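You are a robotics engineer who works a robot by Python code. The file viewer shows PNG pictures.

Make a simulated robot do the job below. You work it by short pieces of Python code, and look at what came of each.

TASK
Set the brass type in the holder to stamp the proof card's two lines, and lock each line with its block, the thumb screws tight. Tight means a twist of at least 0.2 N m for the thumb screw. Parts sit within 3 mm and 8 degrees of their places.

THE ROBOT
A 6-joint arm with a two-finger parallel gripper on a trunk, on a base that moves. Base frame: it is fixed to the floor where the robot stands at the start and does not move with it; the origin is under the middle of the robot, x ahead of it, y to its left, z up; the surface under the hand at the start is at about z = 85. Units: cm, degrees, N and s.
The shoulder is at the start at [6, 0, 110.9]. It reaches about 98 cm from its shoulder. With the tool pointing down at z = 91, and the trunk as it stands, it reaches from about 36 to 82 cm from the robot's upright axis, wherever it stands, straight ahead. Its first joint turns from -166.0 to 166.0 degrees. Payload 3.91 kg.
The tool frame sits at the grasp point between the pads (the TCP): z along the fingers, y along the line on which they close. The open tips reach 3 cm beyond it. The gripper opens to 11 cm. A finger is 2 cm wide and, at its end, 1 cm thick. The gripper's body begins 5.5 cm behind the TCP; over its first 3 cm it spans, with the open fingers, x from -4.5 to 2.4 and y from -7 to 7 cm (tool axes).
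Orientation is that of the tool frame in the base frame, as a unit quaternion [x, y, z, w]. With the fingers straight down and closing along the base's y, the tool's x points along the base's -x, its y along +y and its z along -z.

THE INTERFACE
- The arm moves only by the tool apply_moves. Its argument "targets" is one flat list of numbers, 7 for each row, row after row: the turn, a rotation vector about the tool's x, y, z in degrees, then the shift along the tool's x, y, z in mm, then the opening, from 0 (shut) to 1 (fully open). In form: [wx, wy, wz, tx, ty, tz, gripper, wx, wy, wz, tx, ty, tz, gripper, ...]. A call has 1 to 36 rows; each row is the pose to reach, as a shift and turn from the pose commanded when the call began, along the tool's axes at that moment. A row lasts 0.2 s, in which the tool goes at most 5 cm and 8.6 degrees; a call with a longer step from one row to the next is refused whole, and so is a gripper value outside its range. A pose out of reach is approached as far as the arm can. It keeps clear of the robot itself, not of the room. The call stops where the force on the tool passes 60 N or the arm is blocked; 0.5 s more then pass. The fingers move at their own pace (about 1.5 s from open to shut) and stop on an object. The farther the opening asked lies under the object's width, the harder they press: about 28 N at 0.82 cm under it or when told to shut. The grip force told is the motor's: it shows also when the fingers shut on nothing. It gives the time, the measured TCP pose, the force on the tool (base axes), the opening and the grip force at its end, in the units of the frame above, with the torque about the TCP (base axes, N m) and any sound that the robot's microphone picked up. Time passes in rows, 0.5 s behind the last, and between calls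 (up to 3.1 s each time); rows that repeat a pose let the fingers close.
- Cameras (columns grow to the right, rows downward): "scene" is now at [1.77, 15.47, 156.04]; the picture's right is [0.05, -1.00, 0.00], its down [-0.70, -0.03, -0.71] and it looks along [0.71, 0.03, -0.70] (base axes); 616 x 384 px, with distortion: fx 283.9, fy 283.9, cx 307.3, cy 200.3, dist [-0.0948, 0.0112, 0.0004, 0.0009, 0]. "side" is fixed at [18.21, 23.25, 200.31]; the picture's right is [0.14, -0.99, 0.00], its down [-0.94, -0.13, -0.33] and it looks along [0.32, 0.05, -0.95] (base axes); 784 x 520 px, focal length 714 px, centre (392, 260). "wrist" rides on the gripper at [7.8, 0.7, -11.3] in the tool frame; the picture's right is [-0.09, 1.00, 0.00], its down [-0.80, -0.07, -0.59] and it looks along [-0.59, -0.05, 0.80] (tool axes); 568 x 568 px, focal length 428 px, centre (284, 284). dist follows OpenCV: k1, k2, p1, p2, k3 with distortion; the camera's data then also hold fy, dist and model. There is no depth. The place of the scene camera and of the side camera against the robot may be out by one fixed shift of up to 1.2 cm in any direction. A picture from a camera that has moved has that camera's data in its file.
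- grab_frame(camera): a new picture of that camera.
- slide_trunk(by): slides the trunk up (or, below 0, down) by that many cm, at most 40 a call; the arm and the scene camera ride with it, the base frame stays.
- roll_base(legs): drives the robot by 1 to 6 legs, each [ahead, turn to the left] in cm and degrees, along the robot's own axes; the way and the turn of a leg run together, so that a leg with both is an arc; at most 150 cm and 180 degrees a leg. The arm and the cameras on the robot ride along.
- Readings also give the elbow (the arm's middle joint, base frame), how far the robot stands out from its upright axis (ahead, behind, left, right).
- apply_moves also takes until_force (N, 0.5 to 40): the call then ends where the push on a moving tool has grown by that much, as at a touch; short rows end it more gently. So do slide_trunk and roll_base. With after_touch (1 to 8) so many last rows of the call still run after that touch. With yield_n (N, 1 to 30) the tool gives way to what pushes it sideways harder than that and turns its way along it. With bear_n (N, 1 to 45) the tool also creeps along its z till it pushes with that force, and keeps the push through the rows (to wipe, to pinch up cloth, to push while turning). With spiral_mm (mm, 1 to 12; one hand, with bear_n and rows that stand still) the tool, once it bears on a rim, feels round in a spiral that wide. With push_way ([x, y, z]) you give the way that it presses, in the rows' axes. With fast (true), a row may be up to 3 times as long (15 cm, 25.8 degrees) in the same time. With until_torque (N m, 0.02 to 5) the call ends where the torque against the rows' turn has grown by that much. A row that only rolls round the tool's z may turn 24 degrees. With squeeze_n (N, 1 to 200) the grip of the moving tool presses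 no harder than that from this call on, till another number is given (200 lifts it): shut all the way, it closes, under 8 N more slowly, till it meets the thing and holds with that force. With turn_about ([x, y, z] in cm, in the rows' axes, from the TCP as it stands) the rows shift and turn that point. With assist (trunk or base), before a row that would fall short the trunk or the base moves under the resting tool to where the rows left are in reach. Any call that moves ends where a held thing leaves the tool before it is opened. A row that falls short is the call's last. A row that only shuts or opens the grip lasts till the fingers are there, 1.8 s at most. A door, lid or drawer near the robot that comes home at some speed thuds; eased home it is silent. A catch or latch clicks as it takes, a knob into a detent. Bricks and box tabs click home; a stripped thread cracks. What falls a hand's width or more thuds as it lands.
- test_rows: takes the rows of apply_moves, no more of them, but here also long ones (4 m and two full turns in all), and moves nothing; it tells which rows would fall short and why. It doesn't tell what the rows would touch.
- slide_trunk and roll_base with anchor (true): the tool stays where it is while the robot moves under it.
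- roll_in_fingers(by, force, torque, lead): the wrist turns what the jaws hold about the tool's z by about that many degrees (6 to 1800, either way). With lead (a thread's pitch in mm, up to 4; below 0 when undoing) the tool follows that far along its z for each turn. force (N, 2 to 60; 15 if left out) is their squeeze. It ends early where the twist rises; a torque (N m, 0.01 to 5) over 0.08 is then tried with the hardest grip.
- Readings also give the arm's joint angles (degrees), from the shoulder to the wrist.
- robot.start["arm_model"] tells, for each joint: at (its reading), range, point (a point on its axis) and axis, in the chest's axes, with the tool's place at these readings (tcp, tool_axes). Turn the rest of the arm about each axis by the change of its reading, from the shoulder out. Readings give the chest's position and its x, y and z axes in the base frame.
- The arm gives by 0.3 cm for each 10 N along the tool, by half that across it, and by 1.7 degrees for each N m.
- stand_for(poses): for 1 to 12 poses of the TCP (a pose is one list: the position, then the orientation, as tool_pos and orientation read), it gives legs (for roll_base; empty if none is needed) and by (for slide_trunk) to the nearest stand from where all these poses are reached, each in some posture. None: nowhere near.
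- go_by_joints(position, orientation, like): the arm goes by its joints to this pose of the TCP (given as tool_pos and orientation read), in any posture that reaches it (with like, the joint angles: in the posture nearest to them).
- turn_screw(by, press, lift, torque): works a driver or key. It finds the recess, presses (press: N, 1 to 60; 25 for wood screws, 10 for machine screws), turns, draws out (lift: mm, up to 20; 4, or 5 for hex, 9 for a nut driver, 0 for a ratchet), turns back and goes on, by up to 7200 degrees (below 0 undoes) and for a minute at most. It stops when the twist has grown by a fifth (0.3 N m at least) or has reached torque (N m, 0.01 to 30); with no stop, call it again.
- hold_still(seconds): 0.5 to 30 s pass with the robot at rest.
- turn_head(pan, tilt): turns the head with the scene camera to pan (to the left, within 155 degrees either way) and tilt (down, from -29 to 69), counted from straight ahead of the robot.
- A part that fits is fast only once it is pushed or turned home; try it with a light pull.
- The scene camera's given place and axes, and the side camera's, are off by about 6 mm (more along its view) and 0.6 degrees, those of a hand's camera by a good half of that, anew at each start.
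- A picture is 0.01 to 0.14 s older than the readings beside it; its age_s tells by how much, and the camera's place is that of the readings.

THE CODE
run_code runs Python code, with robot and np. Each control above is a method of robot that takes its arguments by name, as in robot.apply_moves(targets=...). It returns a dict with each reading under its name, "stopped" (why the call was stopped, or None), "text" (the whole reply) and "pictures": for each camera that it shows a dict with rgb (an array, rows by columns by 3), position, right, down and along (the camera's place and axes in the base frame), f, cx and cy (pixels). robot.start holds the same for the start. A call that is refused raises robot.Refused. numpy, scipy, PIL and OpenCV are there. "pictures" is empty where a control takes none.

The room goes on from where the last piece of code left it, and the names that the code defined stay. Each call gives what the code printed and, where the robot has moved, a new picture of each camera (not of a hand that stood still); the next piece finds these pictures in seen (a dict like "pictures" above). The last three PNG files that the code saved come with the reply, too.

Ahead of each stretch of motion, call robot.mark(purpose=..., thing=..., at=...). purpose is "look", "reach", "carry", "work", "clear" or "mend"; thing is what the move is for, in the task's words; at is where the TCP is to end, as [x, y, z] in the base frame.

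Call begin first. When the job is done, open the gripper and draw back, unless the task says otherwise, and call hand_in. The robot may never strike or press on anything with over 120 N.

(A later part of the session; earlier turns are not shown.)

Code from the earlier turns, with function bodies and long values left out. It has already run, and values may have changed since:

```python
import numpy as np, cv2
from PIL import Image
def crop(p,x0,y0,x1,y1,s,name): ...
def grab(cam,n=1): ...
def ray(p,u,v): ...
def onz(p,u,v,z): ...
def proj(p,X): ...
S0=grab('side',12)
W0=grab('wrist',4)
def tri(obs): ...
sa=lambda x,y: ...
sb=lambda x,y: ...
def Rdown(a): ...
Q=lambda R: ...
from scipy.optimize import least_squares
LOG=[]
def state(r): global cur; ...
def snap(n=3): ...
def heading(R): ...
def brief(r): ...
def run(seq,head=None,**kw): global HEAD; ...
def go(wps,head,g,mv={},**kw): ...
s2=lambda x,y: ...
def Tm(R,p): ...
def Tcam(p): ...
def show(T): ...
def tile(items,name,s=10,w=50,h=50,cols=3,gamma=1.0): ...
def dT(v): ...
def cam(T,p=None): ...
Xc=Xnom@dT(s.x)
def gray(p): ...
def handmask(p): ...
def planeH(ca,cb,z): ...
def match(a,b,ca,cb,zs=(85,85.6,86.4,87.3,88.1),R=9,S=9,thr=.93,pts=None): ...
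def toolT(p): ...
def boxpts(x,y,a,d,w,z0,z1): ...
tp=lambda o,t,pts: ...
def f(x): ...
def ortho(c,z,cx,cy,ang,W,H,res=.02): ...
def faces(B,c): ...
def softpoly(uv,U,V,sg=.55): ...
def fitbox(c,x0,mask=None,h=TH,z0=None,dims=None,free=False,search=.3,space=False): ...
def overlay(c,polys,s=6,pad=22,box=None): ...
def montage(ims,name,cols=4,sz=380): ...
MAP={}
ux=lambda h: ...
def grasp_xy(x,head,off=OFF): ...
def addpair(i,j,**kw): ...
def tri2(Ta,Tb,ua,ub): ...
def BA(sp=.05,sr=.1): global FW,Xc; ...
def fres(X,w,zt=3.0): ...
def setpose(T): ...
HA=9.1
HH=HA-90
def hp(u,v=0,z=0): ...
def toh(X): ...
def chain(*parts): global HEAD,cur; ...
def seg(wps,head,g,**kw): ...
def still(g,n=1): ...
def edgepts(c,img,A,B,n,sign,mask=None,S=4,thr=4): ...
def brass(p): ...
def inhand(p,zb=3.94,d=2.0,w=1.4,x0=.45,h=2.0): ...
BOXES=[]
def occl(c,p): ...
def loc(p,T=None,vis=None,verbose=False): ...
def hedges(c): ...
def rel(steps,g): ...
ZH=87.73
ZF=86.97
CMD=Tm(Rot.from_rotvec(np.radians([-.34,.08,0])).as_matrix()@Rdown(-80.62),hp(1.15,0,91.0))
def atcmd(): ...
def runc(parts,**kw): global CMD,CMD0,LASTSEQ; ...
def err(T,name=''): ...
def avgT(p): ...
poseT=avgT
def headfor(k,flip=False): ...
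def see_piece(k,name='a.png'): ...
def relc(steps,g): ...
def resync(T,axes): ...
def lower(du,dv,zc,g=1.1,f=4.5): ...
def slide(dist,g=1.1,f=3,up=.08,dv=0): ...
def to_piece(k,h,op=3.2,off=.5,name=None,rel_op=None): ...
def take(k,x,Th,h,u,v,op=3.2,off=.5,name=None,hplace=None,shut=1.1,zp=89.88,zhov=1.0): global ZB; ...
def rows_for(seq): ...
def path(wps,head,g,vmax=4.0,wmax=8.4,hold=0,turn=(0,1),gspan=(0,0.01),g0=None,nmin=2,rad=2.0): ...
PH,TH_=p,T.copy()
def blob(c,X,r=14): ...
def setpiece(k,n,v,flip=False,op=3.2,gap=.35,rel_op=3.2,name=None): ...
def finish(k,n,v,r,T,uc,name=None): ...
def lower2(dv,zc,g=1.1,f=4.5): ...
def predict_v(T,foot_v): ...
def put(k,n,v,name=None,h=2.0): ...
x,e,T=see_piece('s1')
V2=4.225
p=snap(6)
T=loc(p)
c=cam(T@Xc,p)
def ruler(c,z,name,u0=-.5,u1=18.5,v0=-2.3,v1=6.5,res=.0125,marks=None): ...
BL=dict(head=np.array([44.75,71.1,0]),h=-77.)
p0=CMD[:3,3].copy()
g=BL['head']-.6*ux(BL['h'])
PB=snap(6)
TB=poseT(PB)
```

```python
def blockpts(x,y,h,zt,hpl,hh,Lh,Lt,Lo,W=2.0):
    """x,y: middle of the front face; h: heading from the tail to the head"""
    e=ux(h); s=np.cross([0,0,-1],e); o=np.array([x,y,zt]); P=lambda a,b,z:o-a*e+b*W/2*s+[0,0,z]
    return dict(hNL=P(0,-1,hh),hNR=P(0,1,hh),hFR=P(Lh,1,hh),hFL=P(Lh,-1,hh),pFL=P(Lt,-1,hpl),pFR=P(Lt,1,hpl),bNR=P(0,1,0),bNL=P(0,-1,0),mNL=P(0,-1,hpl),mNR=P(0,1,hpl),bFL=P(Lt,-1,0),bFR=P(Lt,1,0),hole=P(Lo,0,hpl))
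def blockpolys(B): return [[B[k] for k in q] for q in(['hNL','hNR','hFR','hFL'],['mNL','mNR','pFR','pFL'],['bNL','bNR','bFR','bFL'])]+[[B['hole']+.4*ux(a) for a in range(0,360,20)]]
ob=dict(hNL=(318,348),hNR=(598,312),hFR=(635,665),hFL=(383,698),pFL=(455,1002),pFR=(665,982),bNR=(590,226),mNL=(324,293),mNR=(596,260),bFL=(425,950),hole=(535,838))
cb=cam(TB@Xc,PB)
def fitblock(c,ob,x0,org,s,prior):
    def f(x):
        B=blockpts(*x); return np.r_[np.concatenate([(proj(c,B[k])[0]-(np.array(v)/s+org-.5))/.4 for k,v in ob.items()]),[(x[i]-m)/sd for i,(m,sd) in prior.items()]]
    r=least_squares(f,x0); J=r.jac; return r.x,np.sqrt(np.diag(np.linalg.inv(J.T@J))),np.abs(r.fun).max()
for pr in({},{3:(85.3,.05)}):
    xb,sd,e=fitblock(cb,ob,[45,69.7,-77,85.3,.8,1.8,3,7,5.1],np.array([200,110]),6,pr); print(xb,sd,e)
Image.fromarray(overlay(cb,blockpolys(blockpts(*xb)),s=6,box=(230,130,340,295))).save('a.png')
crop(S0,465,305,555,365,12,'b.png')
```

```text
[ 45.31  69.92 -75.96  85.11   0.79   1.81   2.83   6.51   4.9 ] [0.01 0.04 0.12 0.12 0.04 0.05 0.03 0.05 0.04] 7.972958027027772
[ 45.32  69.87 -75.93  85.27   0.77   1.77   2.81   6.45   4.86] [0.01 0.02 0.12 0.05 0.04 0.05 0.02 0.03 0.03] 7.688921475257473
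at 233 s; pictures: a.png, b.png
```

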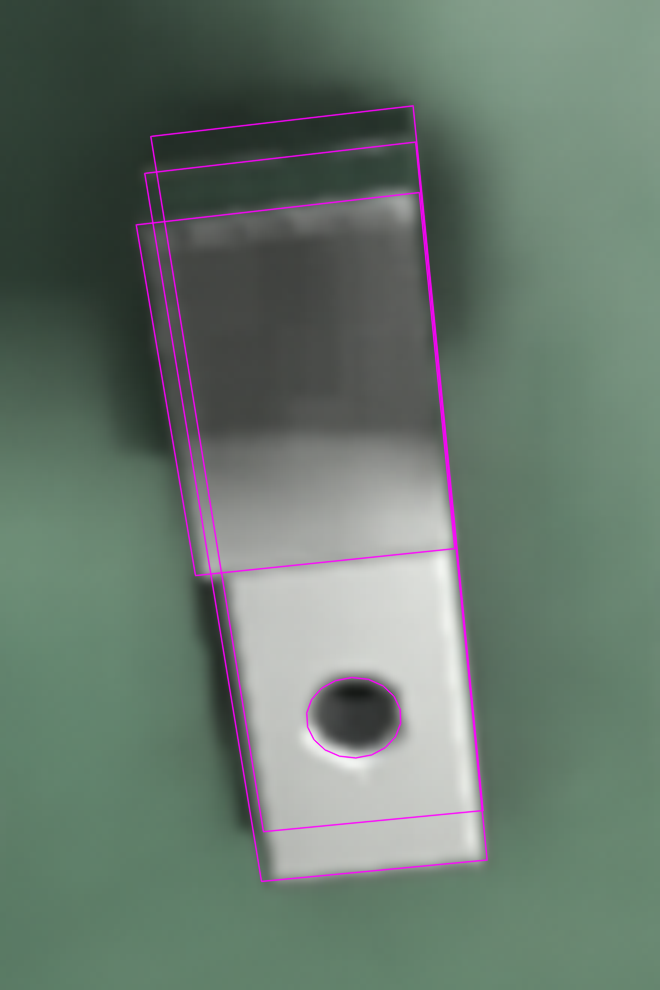

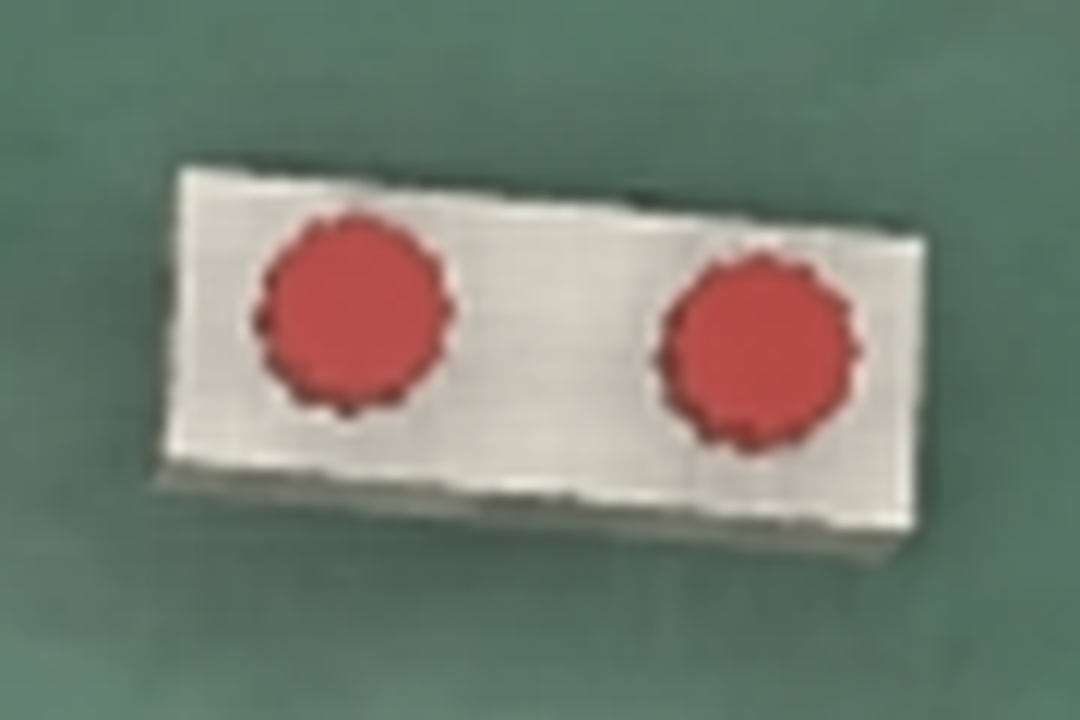

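```python
ZTAB=85.2
def take_block(xb,Th,a,ufront,v,op,name,via=None):
    """a: how far behind the front face the TCP grips"""
    global ZB
    e=Th[:3,3]-CMD[:3,3]; h=xb[2]; g=np.r_[xb[:2],0]-a*ux(h)-.5*e*[1,1,0]; zp=ZTAB+4.02
    robot.mark(purpose='reach',thing=name,at=(g+[0,0,zp]).tolist())
    runc([seg([g+[0,0,91.2],g+[0,0,zp-.6*e[2]]],h,op,vmax=1.3,turn=(0,.5),hold=1,rad=.6),still(1.0,1)])
    assert 1.7<cur['opening']<2.15 and cur['grip_force']>10,'no grip'
    p=snap(); T=poseT(p); err(T,'grasp'); ZB=T[2,3]-ZTAB
    tgt=hp(ufront+a,v)
    robot.mark(purpose='carry',thing=name,at=(tgt+[0,0,ZF+ZB]).tolist())
    runc([seg([g+[0,0,95.3]]+(via or [])+[tgt+[0,0,95.3],tgt+[0,0,ZF+ZB+1.25]],HH,1.0,vmax=3.5,turn=(.14,.85),hold=1,rad=1.8)])
    assert 1.7<cur['opening']<2.15
    return p
xb=np.array([45.315,69.89,-75.95,85.2,.78,1.79,2.82,6.48,4.88])
pg=take_block(xb,TB,1.8,11.55,V2,4.4,'block for line 2')
p=snap(6); T=loc(p,verbose=True); err(T,'over slot'); c=cam(T@Xc,p); print(ZB)
f0=(T@[1.8,0,ZB,1])[:3]; B=blockpts(f0[0],f0[1],heading(T),f0[2],*xb[4:])
Image.fromarray(overlay(c,blockpolys(B)+[[hp(u,V2+v,ZH) for u,v in[(11.25,-1.04),(18.2,-1.04),(18.2,1.04),(11.25,1.04)]]],s=7,box=(220,150,350,340))).save('a.png')
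crop(p,220,150,350,340,7,'b.png')
```

```text
t 235.4 p [44.98 71.63 89.3 ] head -75.94 z [0.07 0.09] F [-0.1, -0.6, 0.6] T [-0.01, -0.03, -0.01] open 1.92 gf 25.8 stop None
    mean force: [0.22, -0.05, 0.11]
    joints allow a turn about the tool's z of: [210.0, -130.0]
grasp u,v,z [43.74  0.7 ] 89.31 minus cmd [-0.11 -0.22  0.16] head -0.01 tilt [-0.01  0.17]
t 238.8 p [46.27 40.94 92.34] head -80.76 z [0.16 0.01] F [0.1, -0.9, -1.3] T [0.01, 0.02, 0.0] open 1.92 gf 25.8 stop None
    joints allow a turn about the tool's z of: [220.0, -120.0]
loc [ 0.    0.08  0.04 -0.02] v-1.09 n7 0.03 | v1.09 n1 -0.02 | v3.11 n2 -0.08 | v-2.05 n22 -0.01 | v6.25 n12 -0.00
over slot u,v,z [13.19  4.32] 92.3 minus cmd [-0.16  0.1  -0.03] head 0.03 tilt [0.2  0.02]
4.1122878962015506
at 239 s; pictures: scene, wrist, side, a.png, b.png
```

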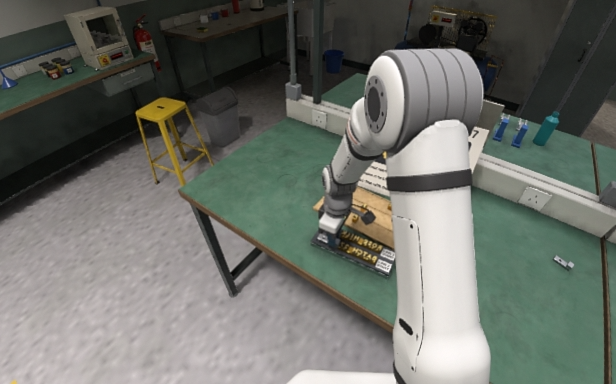

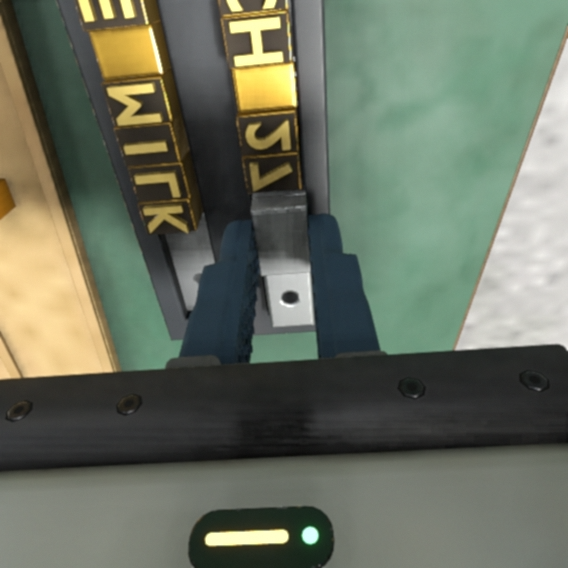

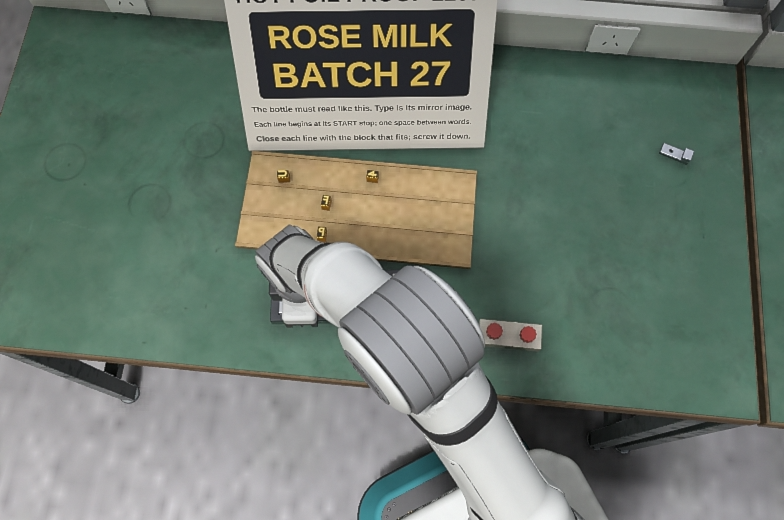

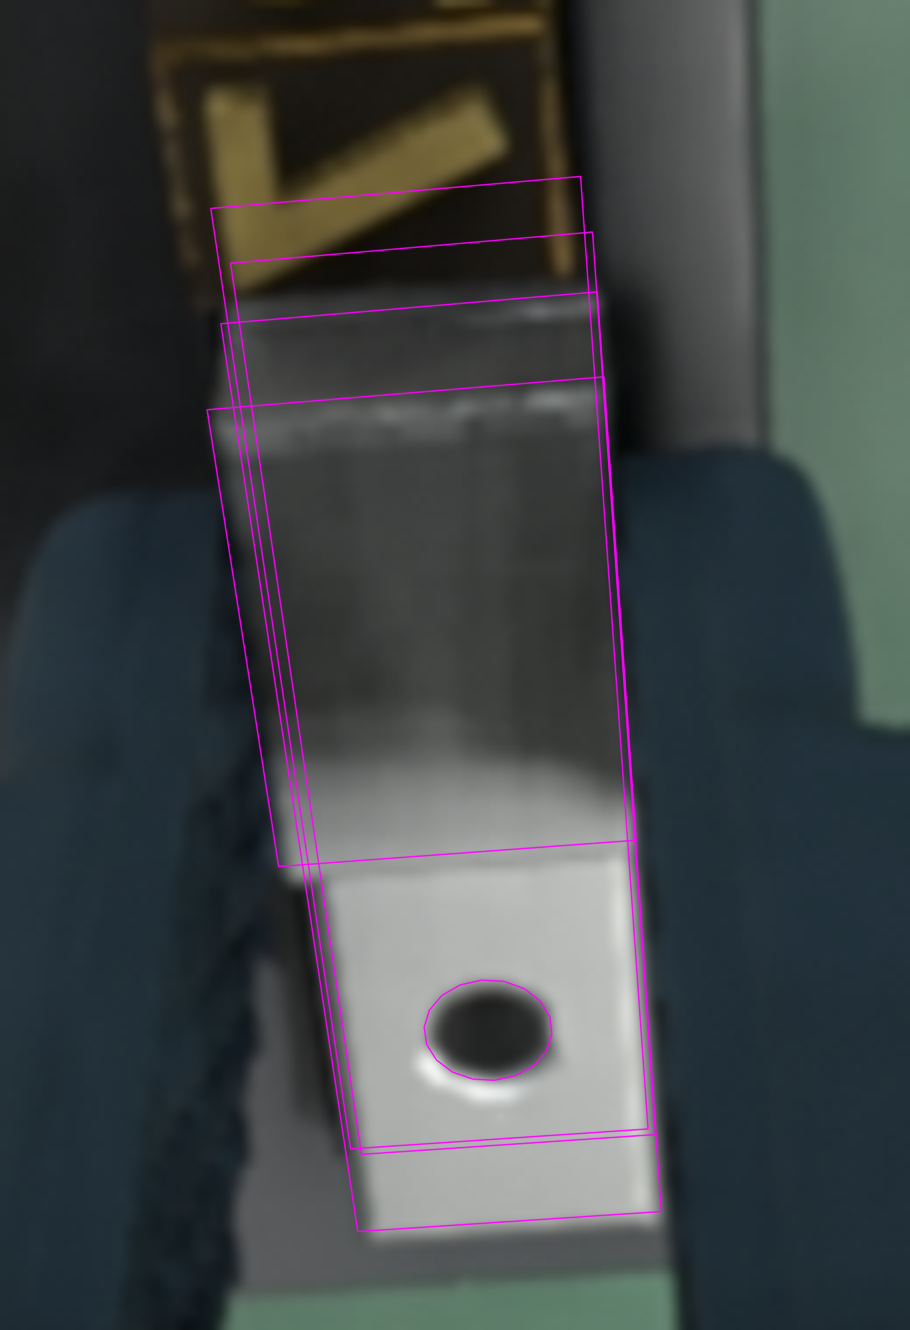

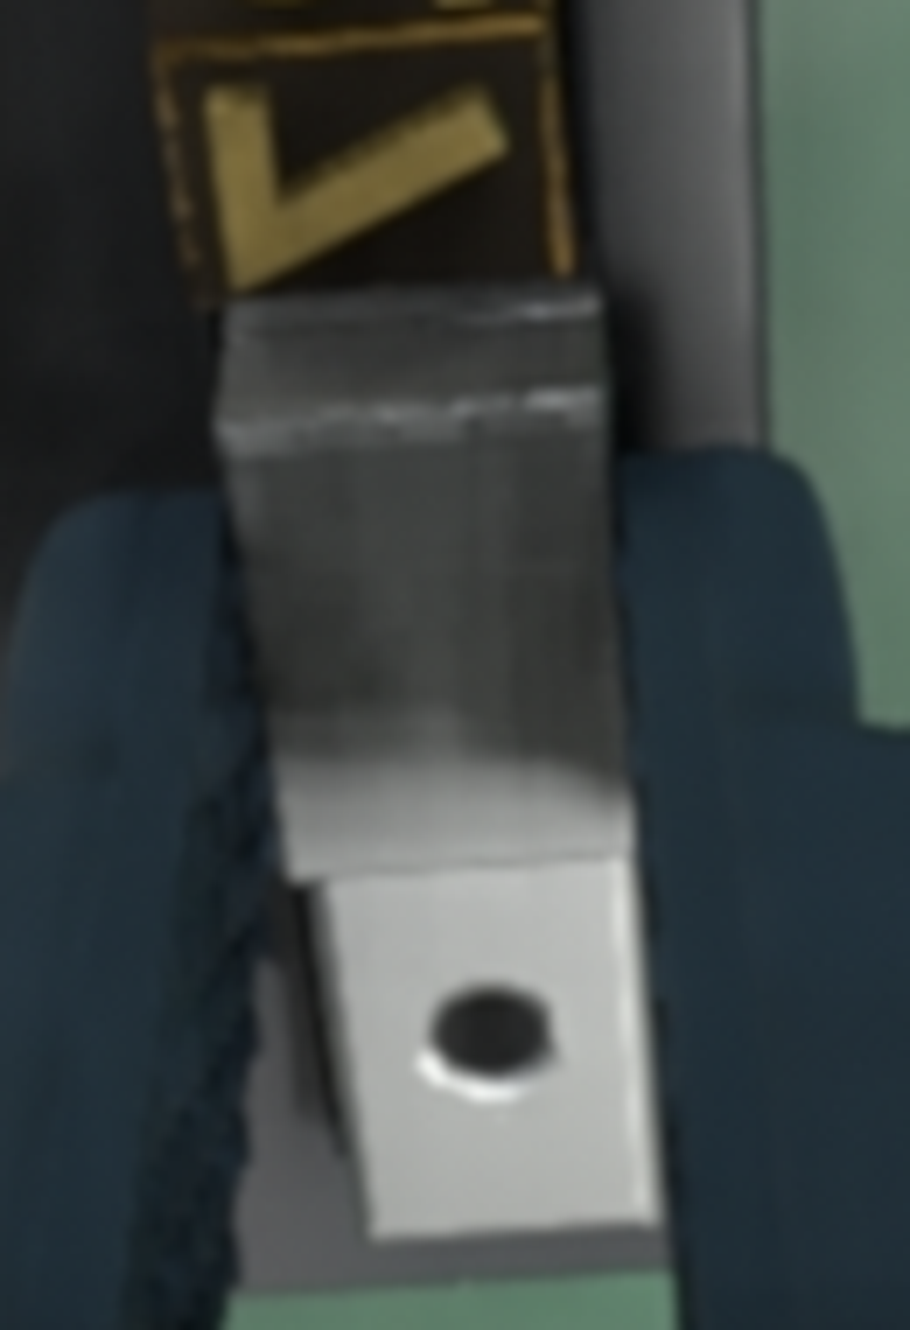

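```python
# along-channel check from the holder's far end and the 2|7 joint
def uedge(c,p,u,v0,v1,z,sign,img=None):
    q=edgepts(c,gray(p) if img is None else img,hp(u,v0,z),hp(u,v1,z),6,sign,S=5,thr=2); return np.median([toh(onz(c,*a,z))[0] for a in q]) if len(q) else None
gre=lambda p:(300*(p['f32'][...,1]-p['f32'][...,0])/(p['f32'][...,1]+p['f32'][...,0]+10)).astype(np.float32)
cH=cam(TH_@Xc,PH)
print('outer end earlier',uedge(cH,PH,19.5,-1.5,1,ZH,1,gre(PH)),'now',uedge(c,p,19.5,2.6,4.6,ZH,1,gre(p)),'slot end earlier',uedge(cH,PH,18.2,-.7,.7,ZH,1))
print('2|7 joint',toh(onz(c,220+350/7-.5,150+36/7-.5,ZF+2)))
foot=toh((T@[0,.02,ZB,1])[:3]); pv=predict_v(T,foot[1]); print(foot,pv)
r,T=lower(-.03,V2-pv,ZF+ZB,g=1.0,f=5.5); print(ZF+ZB)
p=LOG[-1]; crop(p,220,150,350,340,6,'b.png')
```

```text
outer end earlier 19.500875233083317 now 19.504279011182184 slot end earlier 18.174423254873115
2|7 joint [9.91 4.17]
[13.19  4.33] 4.241760450934644
t 241.2 p [46.43 40.98 91.23] head -80.76 z [0.15 0.17] F [-0.1, -0.2, 0.9] T [0.01, 0.05, -0.02] open 1.92 gf 26.4 stop stopped in row 10: the force on the tool changed by as much as was asked; the commanded pose now lies on the row's line, as far along as the tool got
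    joints allow a turn about the tool's z of: [220.0, -120.0]
    stopped in row 10: the force on the tool changed by as much as was asked; the commanded pose now lies on the row's line, as far along as the tool got
down u,v,z [13.07  4.18] 91.25 minus cmd [-0.25 -0.03  0.  ] head 0.16 tilt [0.14 0.16]
91.08228789620155
at 241 s; pictures: scene, wrist, side, b.png
```

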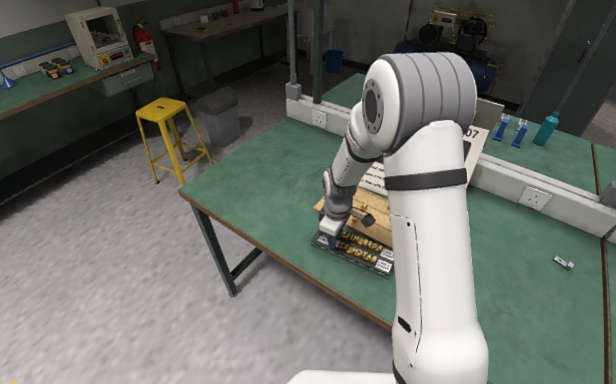

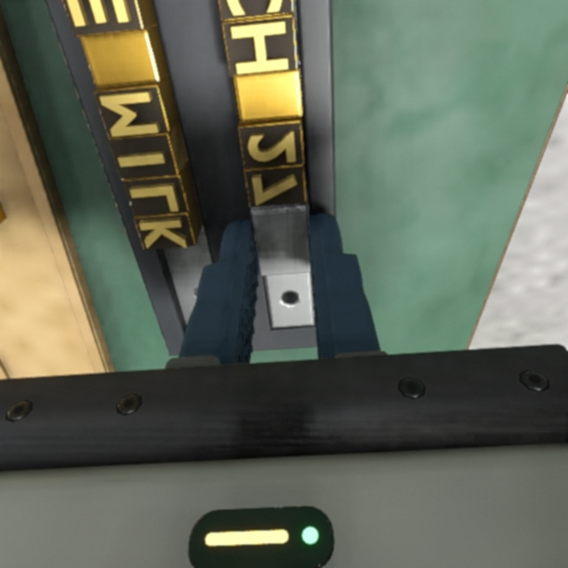

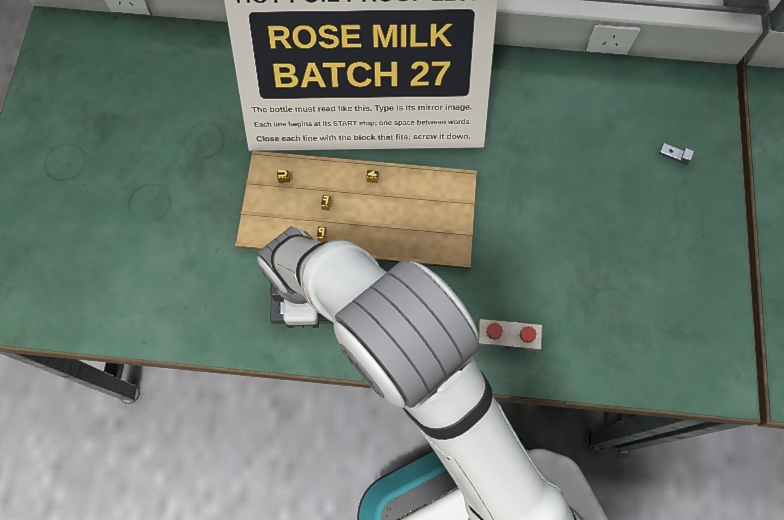

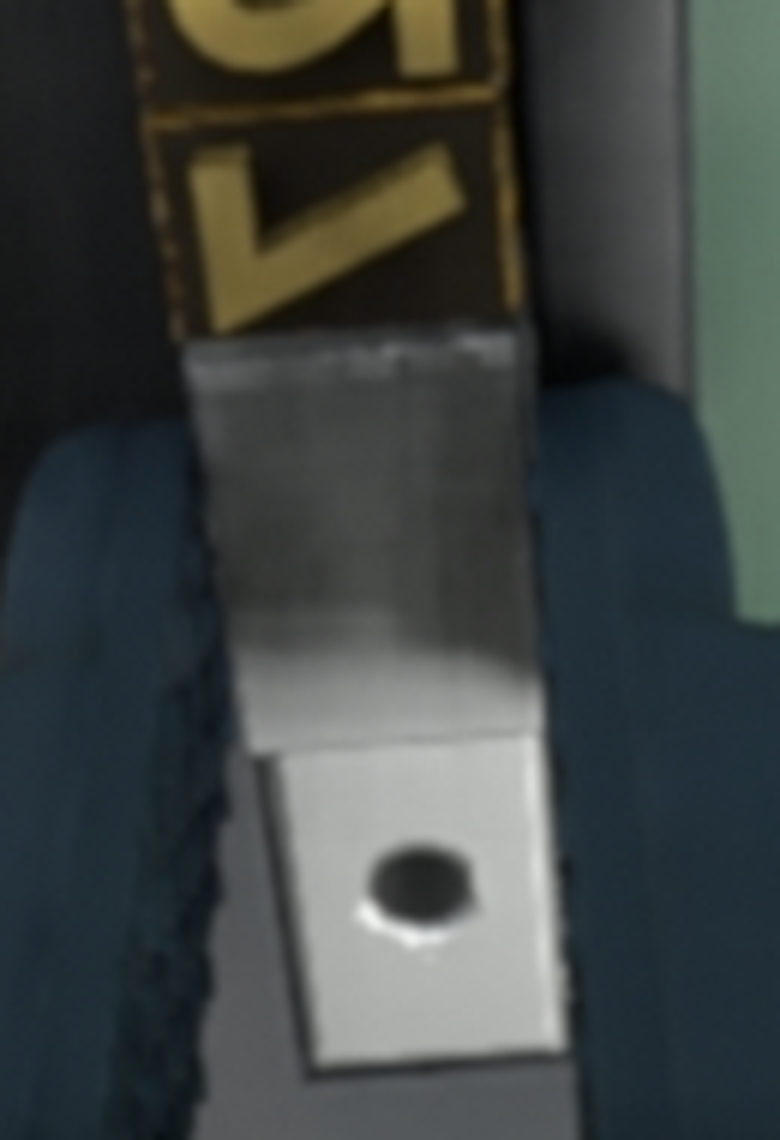

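```python
_h2=hedges
def hedges(c): return _h2(c)+[('c',(19.5,-1.8),(19.5,6.0),16,+1,.8)]
obsH={0:[],4.2:[]}
for i,q in enumerate(LOG):
    if i<2: continue
    T_=poseT(q); uv=toh(T_[:3,3])
    if i>len(LOG)-4: continue
    if not(6<uv[0]<14 and abs(uv[1]-2)<3) and i not in(2,): continue
    T_=loc(q); c_=cam(T_@Xc,q); m=occl(c_,q) if i!=2 else handmask(q)
    for v in obsH:
        a=proj(c_,hp(16.2,v,ZF))[0].astype(int)
        if a.min()<20 or a.max()>545 or handmask(q)[a[1]-7:a[1]+8,a[0]-7:a[0]+8].any(): continue
        b=blob(c_,hp(16.2,v,ZF),r=13); obsH[v].append((c_,b[0],b[1]))
        print(i,v,uv,round(heading(T_)),toh(onz(c_,b[0],b[1],ZF)),toh(onz(c_,b[0],b[1],ZF+.1)),int(b[2]))
for v in obsH:
    X,e=tri(obsH[v]); print(v,toh(X),X[2],np.abs(e).max())
p=LOG[-1]; T=loc(p,verbose=True); c=cam(T@Xc,p); err(T)
for nm,a,z in[('hole',(421,890),ZF+.8),('tail',(440,1057),ZF+.8),('2|7',(325,108),ZF+2),('head back',(397,744),ZF+1.8),('slot end',(440,1075),ZH)]:
    print(nm,toh(onz(c,220+a[0]/6-.5,150+a[1]/6-.5,z)))
```

```text
2 0 [ 1.41 -5.75] -86 [16.37 -0.03] [16.29 -0.04] 31
30 0 [8.   0.03] -171 [16.37  0.02] [16.33  0.07] 161
30 4.2 [8.   0.03] -171 [16.37  4.18] [16.32  4.2 ] 284
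31 0 [8.05 0.05] -171 [16.38  0.02] [16.33  0.08] 174
31 4.2 [8.05 0.05] -171 [16.37  4.18] [16.32  4.21] 298
34 0 [10.13 -0.26] -81 [16.31  0.02] [16.22  0.02] 87
35 0 [10.08  0.04] -81 [16.21  0.01] [16.12  0.02] 90
39 0 [10.03 -0.03] -81 [16.28  0.01] [16.19  0.01] 87
40 0 [9.94 0.01] -81 [16.25  0.02] [16.16  0.02] 87
41 0 [ 9.75 -0.06] -81 [16.35  0.01] [16.25  0.01] 89
44 0 [11.39 -0.13] -81 [16.39  0.01] [16.31  0.01] 101
45 0 [11.4   0.03] -81 [16.3   0.01] [16.21  0.01] 104
46 0 [10.89 -0.08] -81 [16.25  0.02] [16.16  0.02] 100
49 0 [12.76  0.16] -81 [16.38  0.  ] [16.31  0.01] 117
50 0 [12.81 -0.09] -81 [16.4   0.01] [16.32  0.02] 125
51 0 [12.53 -0.13] -81 [16.37  0.01] [16.29  0.01] 117
82 4.2 [8.41 4.25] -81 [16.27  4.21] [16.17  4.22] 76
87 4.2 [10.07  4.31] -81 [16.36  4.21] [16.27  4.21] 90
88 4.2 [10.06  4.16] -81 [16.41  4.21] [16.32  4.22] 94
89 4.2 [9.85 4.19] -81 [16.3   4.21] [16.2   4.22] 92
92 4.2 [11.44  4.09] -81 [16.37  4.2 ] [16.29  4.21] 106
93 4.2 [11.56  4.18] -81 [16.37  4.19] [16.29  4.2 ] 111
94 4.2 [11.22  4.13] -81 [16.4  4.2] [16.32  4.2 ] 107
95 4.2 [11.22  4.13] -81 [16.4  4.2] [16.31  4.2 ] 106
0 [16.42 -0.  ] 86.8637927951246 1.5
4.2 [16.37  4.2 ] 86.96908798387857 1.2
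loc [-0.1  -0.01 -0.02  0.03] v-1.09 n5 0.02 | v3.11 n4 -0.03 | u18.2 n3 0.05 | v-2.05 n22 -0.02 | v6.25 n11 0.01 | u19.5 n5 -0.00
 u,v,z [13.1   4.18] 91.25 minus cmd [-0.22 -0.03  0.  ] head 0.16 tilt [0.14 0.16]
hole [16.37  4.18]
tail [18.03  4.19]
2|7 [9.89 4.19]
head back [14.33  4.19]
slot end [18.26  4.17]
at 241 s; pictures: none, as the robot has not moved
```

```python
BOXES.append((11.45,14.35,4.2,88.85)); HOLE={0:hp(16.38,.01),4.2:hp(16.38,4.2)}
c0=cam(poseT(W0)@Xc,W0); hr=onz(c0,288.5,354,85.9); print('hole by wrist',hr,onz(S0,670.7,150.3,85.9))
hB=-108.5; head=hr*[1,1,0]+2.8*ux(hB)
robot.mark(purpose='reach',thing='block for line 1',at=(head+[0,0,89.2]).tolist())
p0=CMD[:3,3].copy(); g=head-.5*ux(hB)
runc([still(3.1,1),seg([p0*[1,1,0]+[0,0,95.5],g+[0,0,95.5],g+[0,0,93]],hB,4.4,vmax=4.6,turn=(.1,.9),hold=1,rad=2,g0=3.1,gspan=(.3,1))])
PB=snap(6); TB=poseT(PB); err(TB)
crop(PB,200,110,370,330,6,'b.png')
```

```text
hole by wrist [ 84.71 -17.15  85.9 ] [ 84.81 -17.51  85.9 ]
t 246.3 p [ 83.83 -19.54  92.97] head -108.39 z [0.09 0.07] F [-0.2, -0.5, 0.1] T [-0.01, -0.01, 0.01] open 4.44 gf 0.0 stop None
    joints allow a turn about the tool's z of: [260.0, -80.0]
 u,v,z [-52.33 -23.15] 92.93 minus cmd [-0.15  0.25 -0.07] head 0.05 tilt [0.08 0.04]
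at 246 s; pictures: scene, wrist, side, b.png
```

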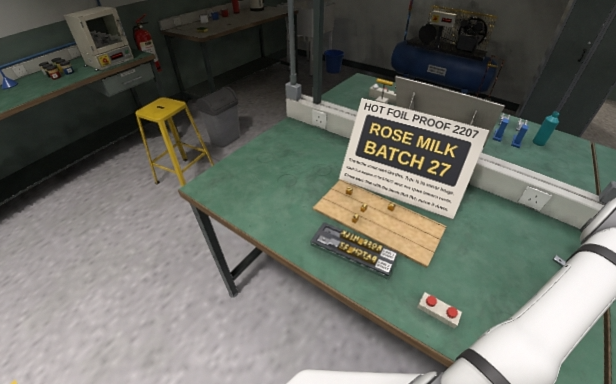

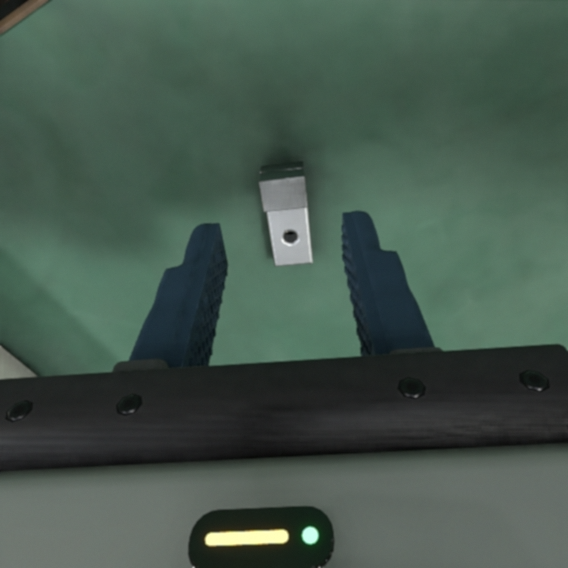

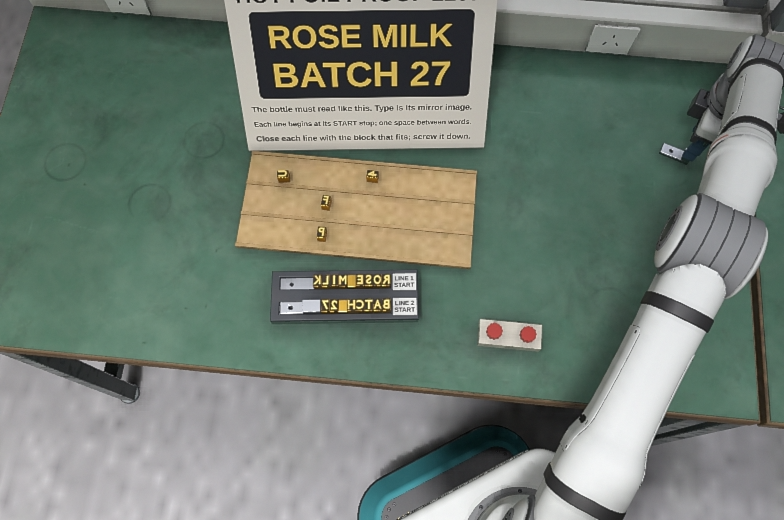

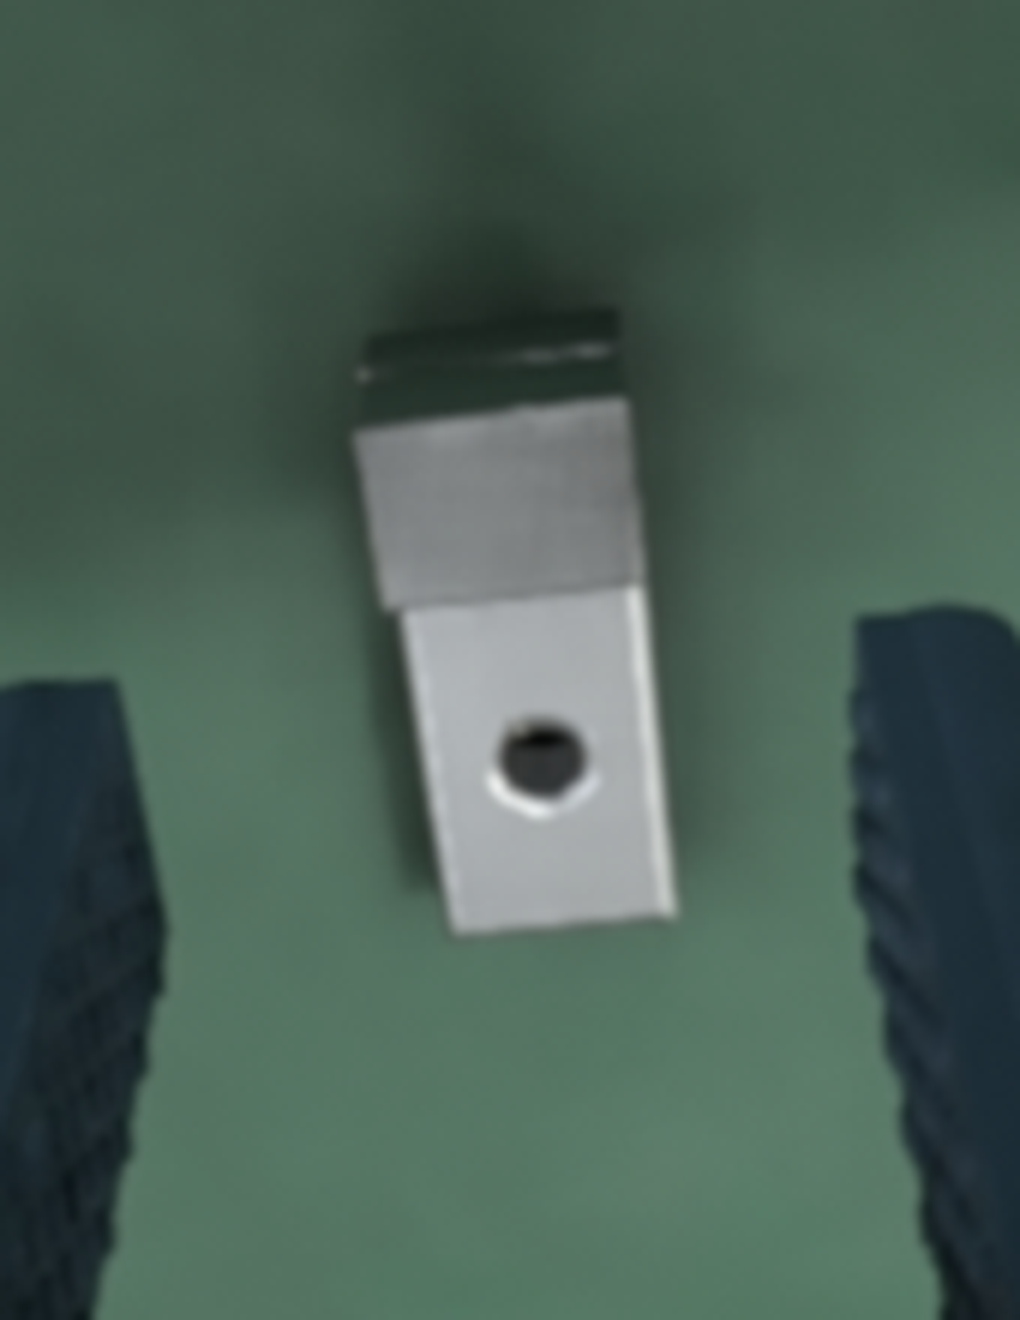

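```python
ZTAB=85.06
ob=dict(hNL=(353,432),hNR=(629,398),hFR=(643,585),hFL=(382,611),pFL=(452,936),pFR=(679,917),bNR=(617,308),bNL=(368,335),mNL=(360,375),mNR=(620,348),hole=(543,764))
cb=cam(TB@Xc,PB)
for pr in({},{3:(85.06,.05),4:(.8,.02),5:(1.8,.02)}):
    xs,sd,e=fitblock(cb,ob,[83.5,-20.5,-108,85.1,.8,1.8,1.4,5.1,3.5],np.array([200,110]),6,pr); print(xs,sd,e)
assert abs(xs[8]-3.55)<.2 and abs(xs[2]-hB)<5
pg=take_block(xs,TB,1.18,12.92,0.005,4.4,'block for line 1')
p=snap(6); T=loc(p,verbose=True); err(T,'over slot'); c=cam(T@Xc,p); print(ZB)
f0=(T@[1.18,0,ZB,1])[:3]; B=blockpts(f0[0],f0[1],heading(T),f0[2],*xs[4:])
Image.fromarray(overlay(c,blockpolys(B)+[[hp(u,v,ZH) for u,v in[(12.7,-1.04),(18.2,-1.04),(18.2,1.04),(12.7,1.04)]]],s=7,box=(220,150,350,340))).save('a.png')
montage([np.array(Image.fromarray(q['rgb']).crop((210,180,360,330)).resize((750,750),Image.BICUBIC)) for q in(pg,p)],'b.png',cols=2,sz=750)
```

```text
[  83.4   -20.55 -106.91   84.7     0.83    1.86    1.47    5.21    3.55] [0.02 0.04 0.16 0.12 0.05 0.05 0.02 0.04 0.04] 1.1777407360260383
[  83.36  -20.65 -106.91   85.01    0.8     1.8     1.46    5.13    3.5 ] [0.01 0.02 0.16 0.05 0.02 0.02 0.02 0.02 0.03] 1.710534688193377
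t 248.4 p [ 83.81 -19.58  89.03] head -107.15 z [0.18 0.14] F [-0.2, -1.0, -0.5] T [0.04, 0.02, -0.01] open 1.92 gf 25.0 stop None
    mean force: [0.05, -0.08, 0.0]
    joints allow a turn about the tool's z of: [260.0, -80.0]
grasp u,v,z [-52.46 -23.12] 89.0 minus cmd [-0.21  0.09 -0.12] head -0.25 tilt [0.2 0.1]
t 254.0 p [50.4  42.33 92.09] head -81.24 z [ 0.17 -0.15] F [-0.7, 0.7, -1.2] T [0.02, 0.01, 0.01] open 1.92 gf 24.8 stop None
    joints allow a turn about the tool's z of: [220.0, -120.0]
loc [0.08 0.02 0.05 0.01] v5.29 n5 0.03 | u18.2 n2 0.05 | v-2.05 n12 0.00 | v6.25 n21 -0.03 | u19.5 n7 -0.01
over slot u,v,z [14.11  0.03] 92.09 minus cmd [ 0.01  0.02 -0.07] head -0.37 tilt [ 0.09 -0.08]
3.940143317530243
at 254 s; pictures: scene, wrist, side, a.png, b.png
```

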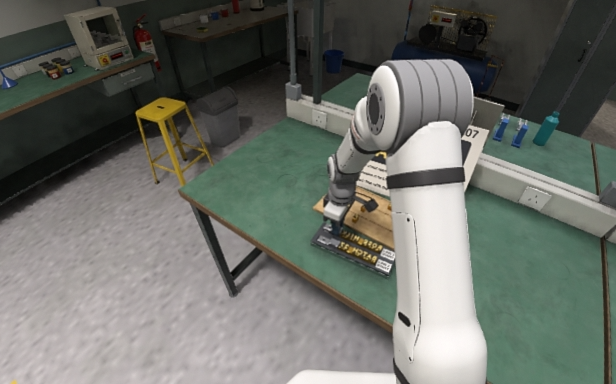

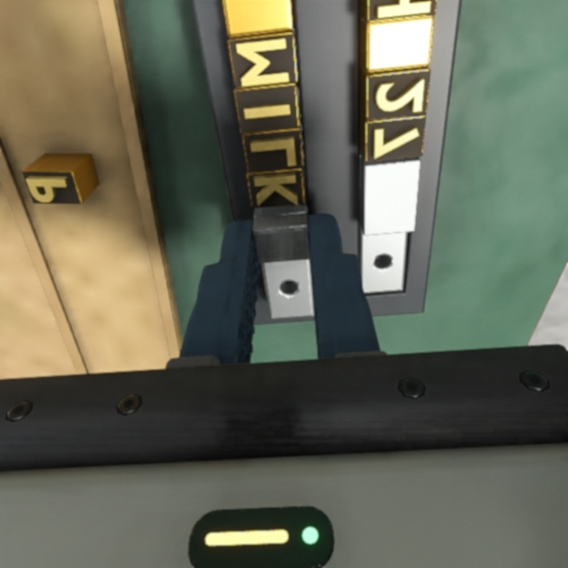

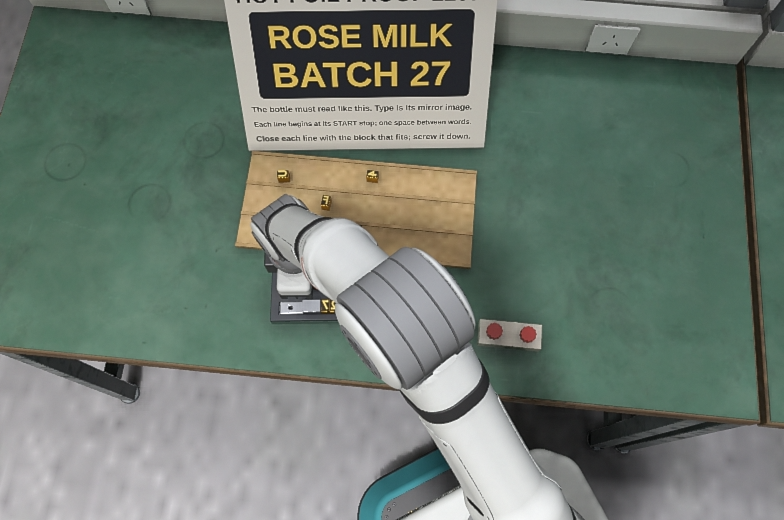

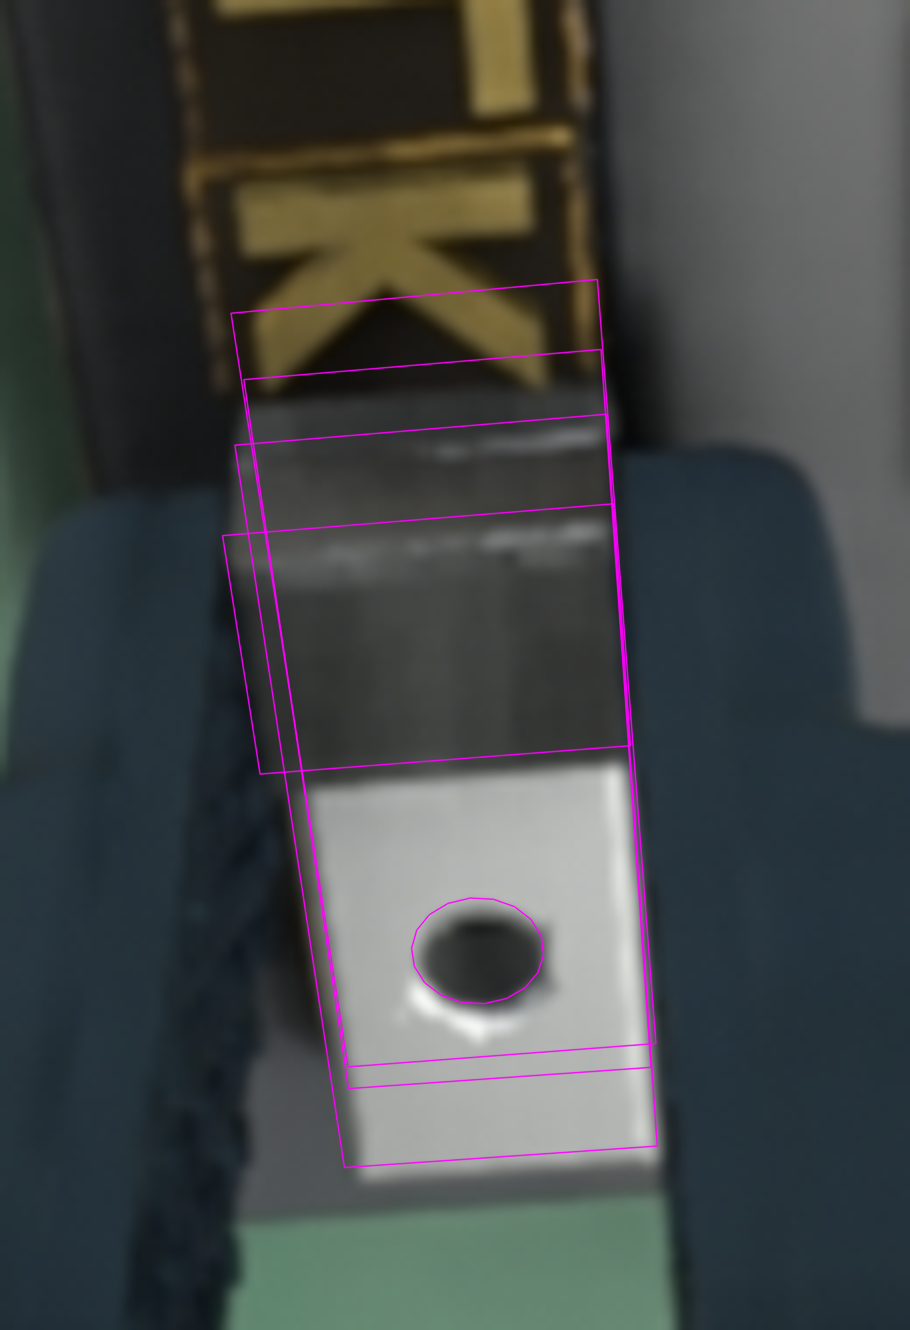

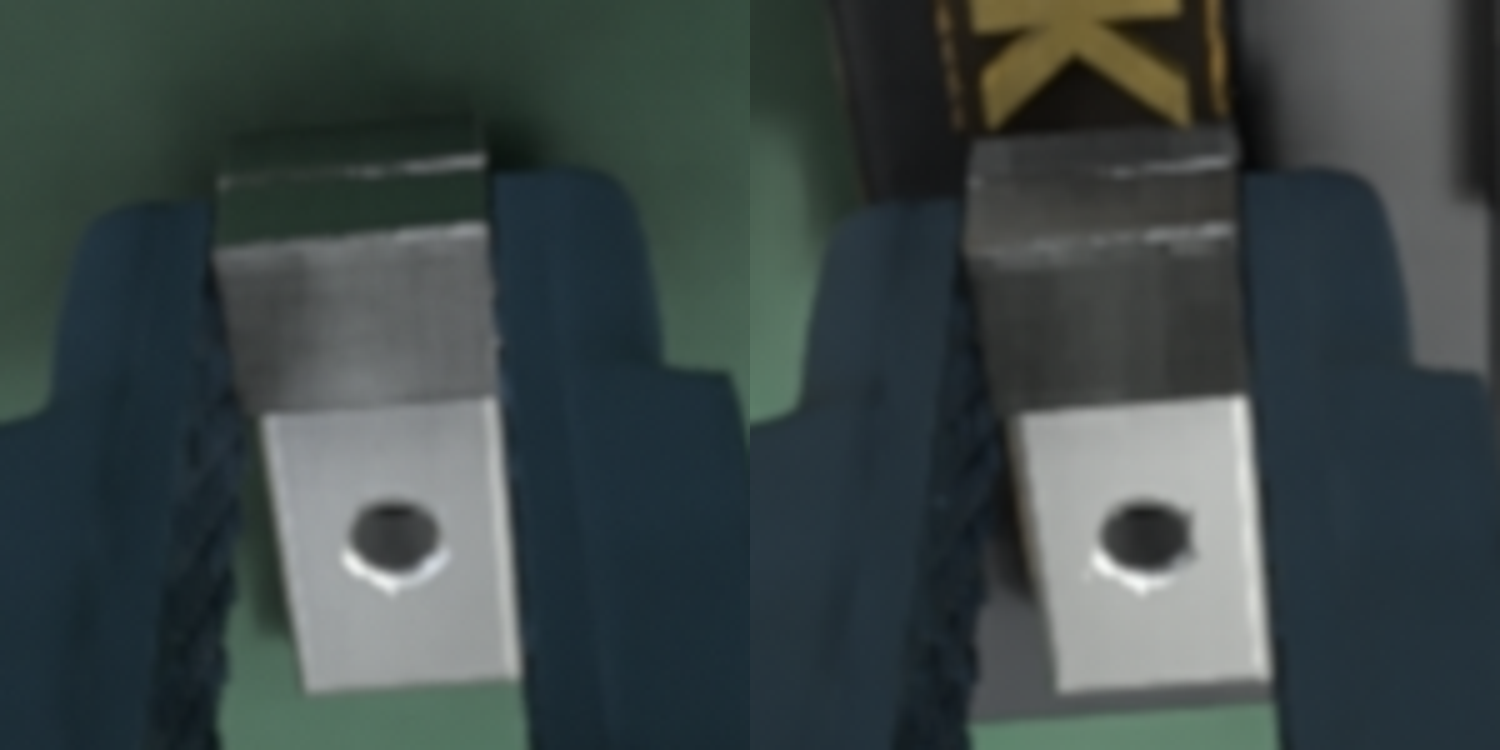

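```python
foot=toh((T@[-1,.02,ZB,1])[:3]); pv=predict_v(T,foot[1]); print(foot,pv)
r,T=lower(-.16,0.005-pv,ZF+ZB+.05,g=1.0,f=5.5); print(ZF+ZB)
p=LOG[-1]; c=cam(T@Xc,p); crop(p,220,150,440,340,6,'b.png')
for v,X in HOLE.items():
    b=blob(c,X+[0,0,ZH]); print('dark of the hole',v,toh(onz(c,b[0],b[1],ZH+.03)))
```

```text
[15.1   0.03] 0.02373783436661627
t 256.9 p [50.54 42.22 90.88] head -81.24 z [0.16 0.01] F [-1.2, 0.0, 1.2] T [0.03, -0.01, -0.01] open 1.92 gf 25.3 stop stopped in row 12: the force on the tool changed by as much as was asked; the commanded pose now lies on the row's line, as far along as the tool got
    joints allow a turn about the tool's z of: [220.0, -120.0]
    stopped in row 12: the force on the tool changed by as much as was asked; the commanded pose now lies on the row's line, as far along as the tool got
down u,v,z [13.88 -0.02] 90.85 minus cmd [-0.06 -0.    0.  ] head -0.37 tilt [0.13 0.04]
90.91014331753024
dark of the hole 0 [16.24  0.01]
dark of the hole 4.2 [16.37  4.21]
at 257 s; pictures: scene, wrist, side, b.png
```

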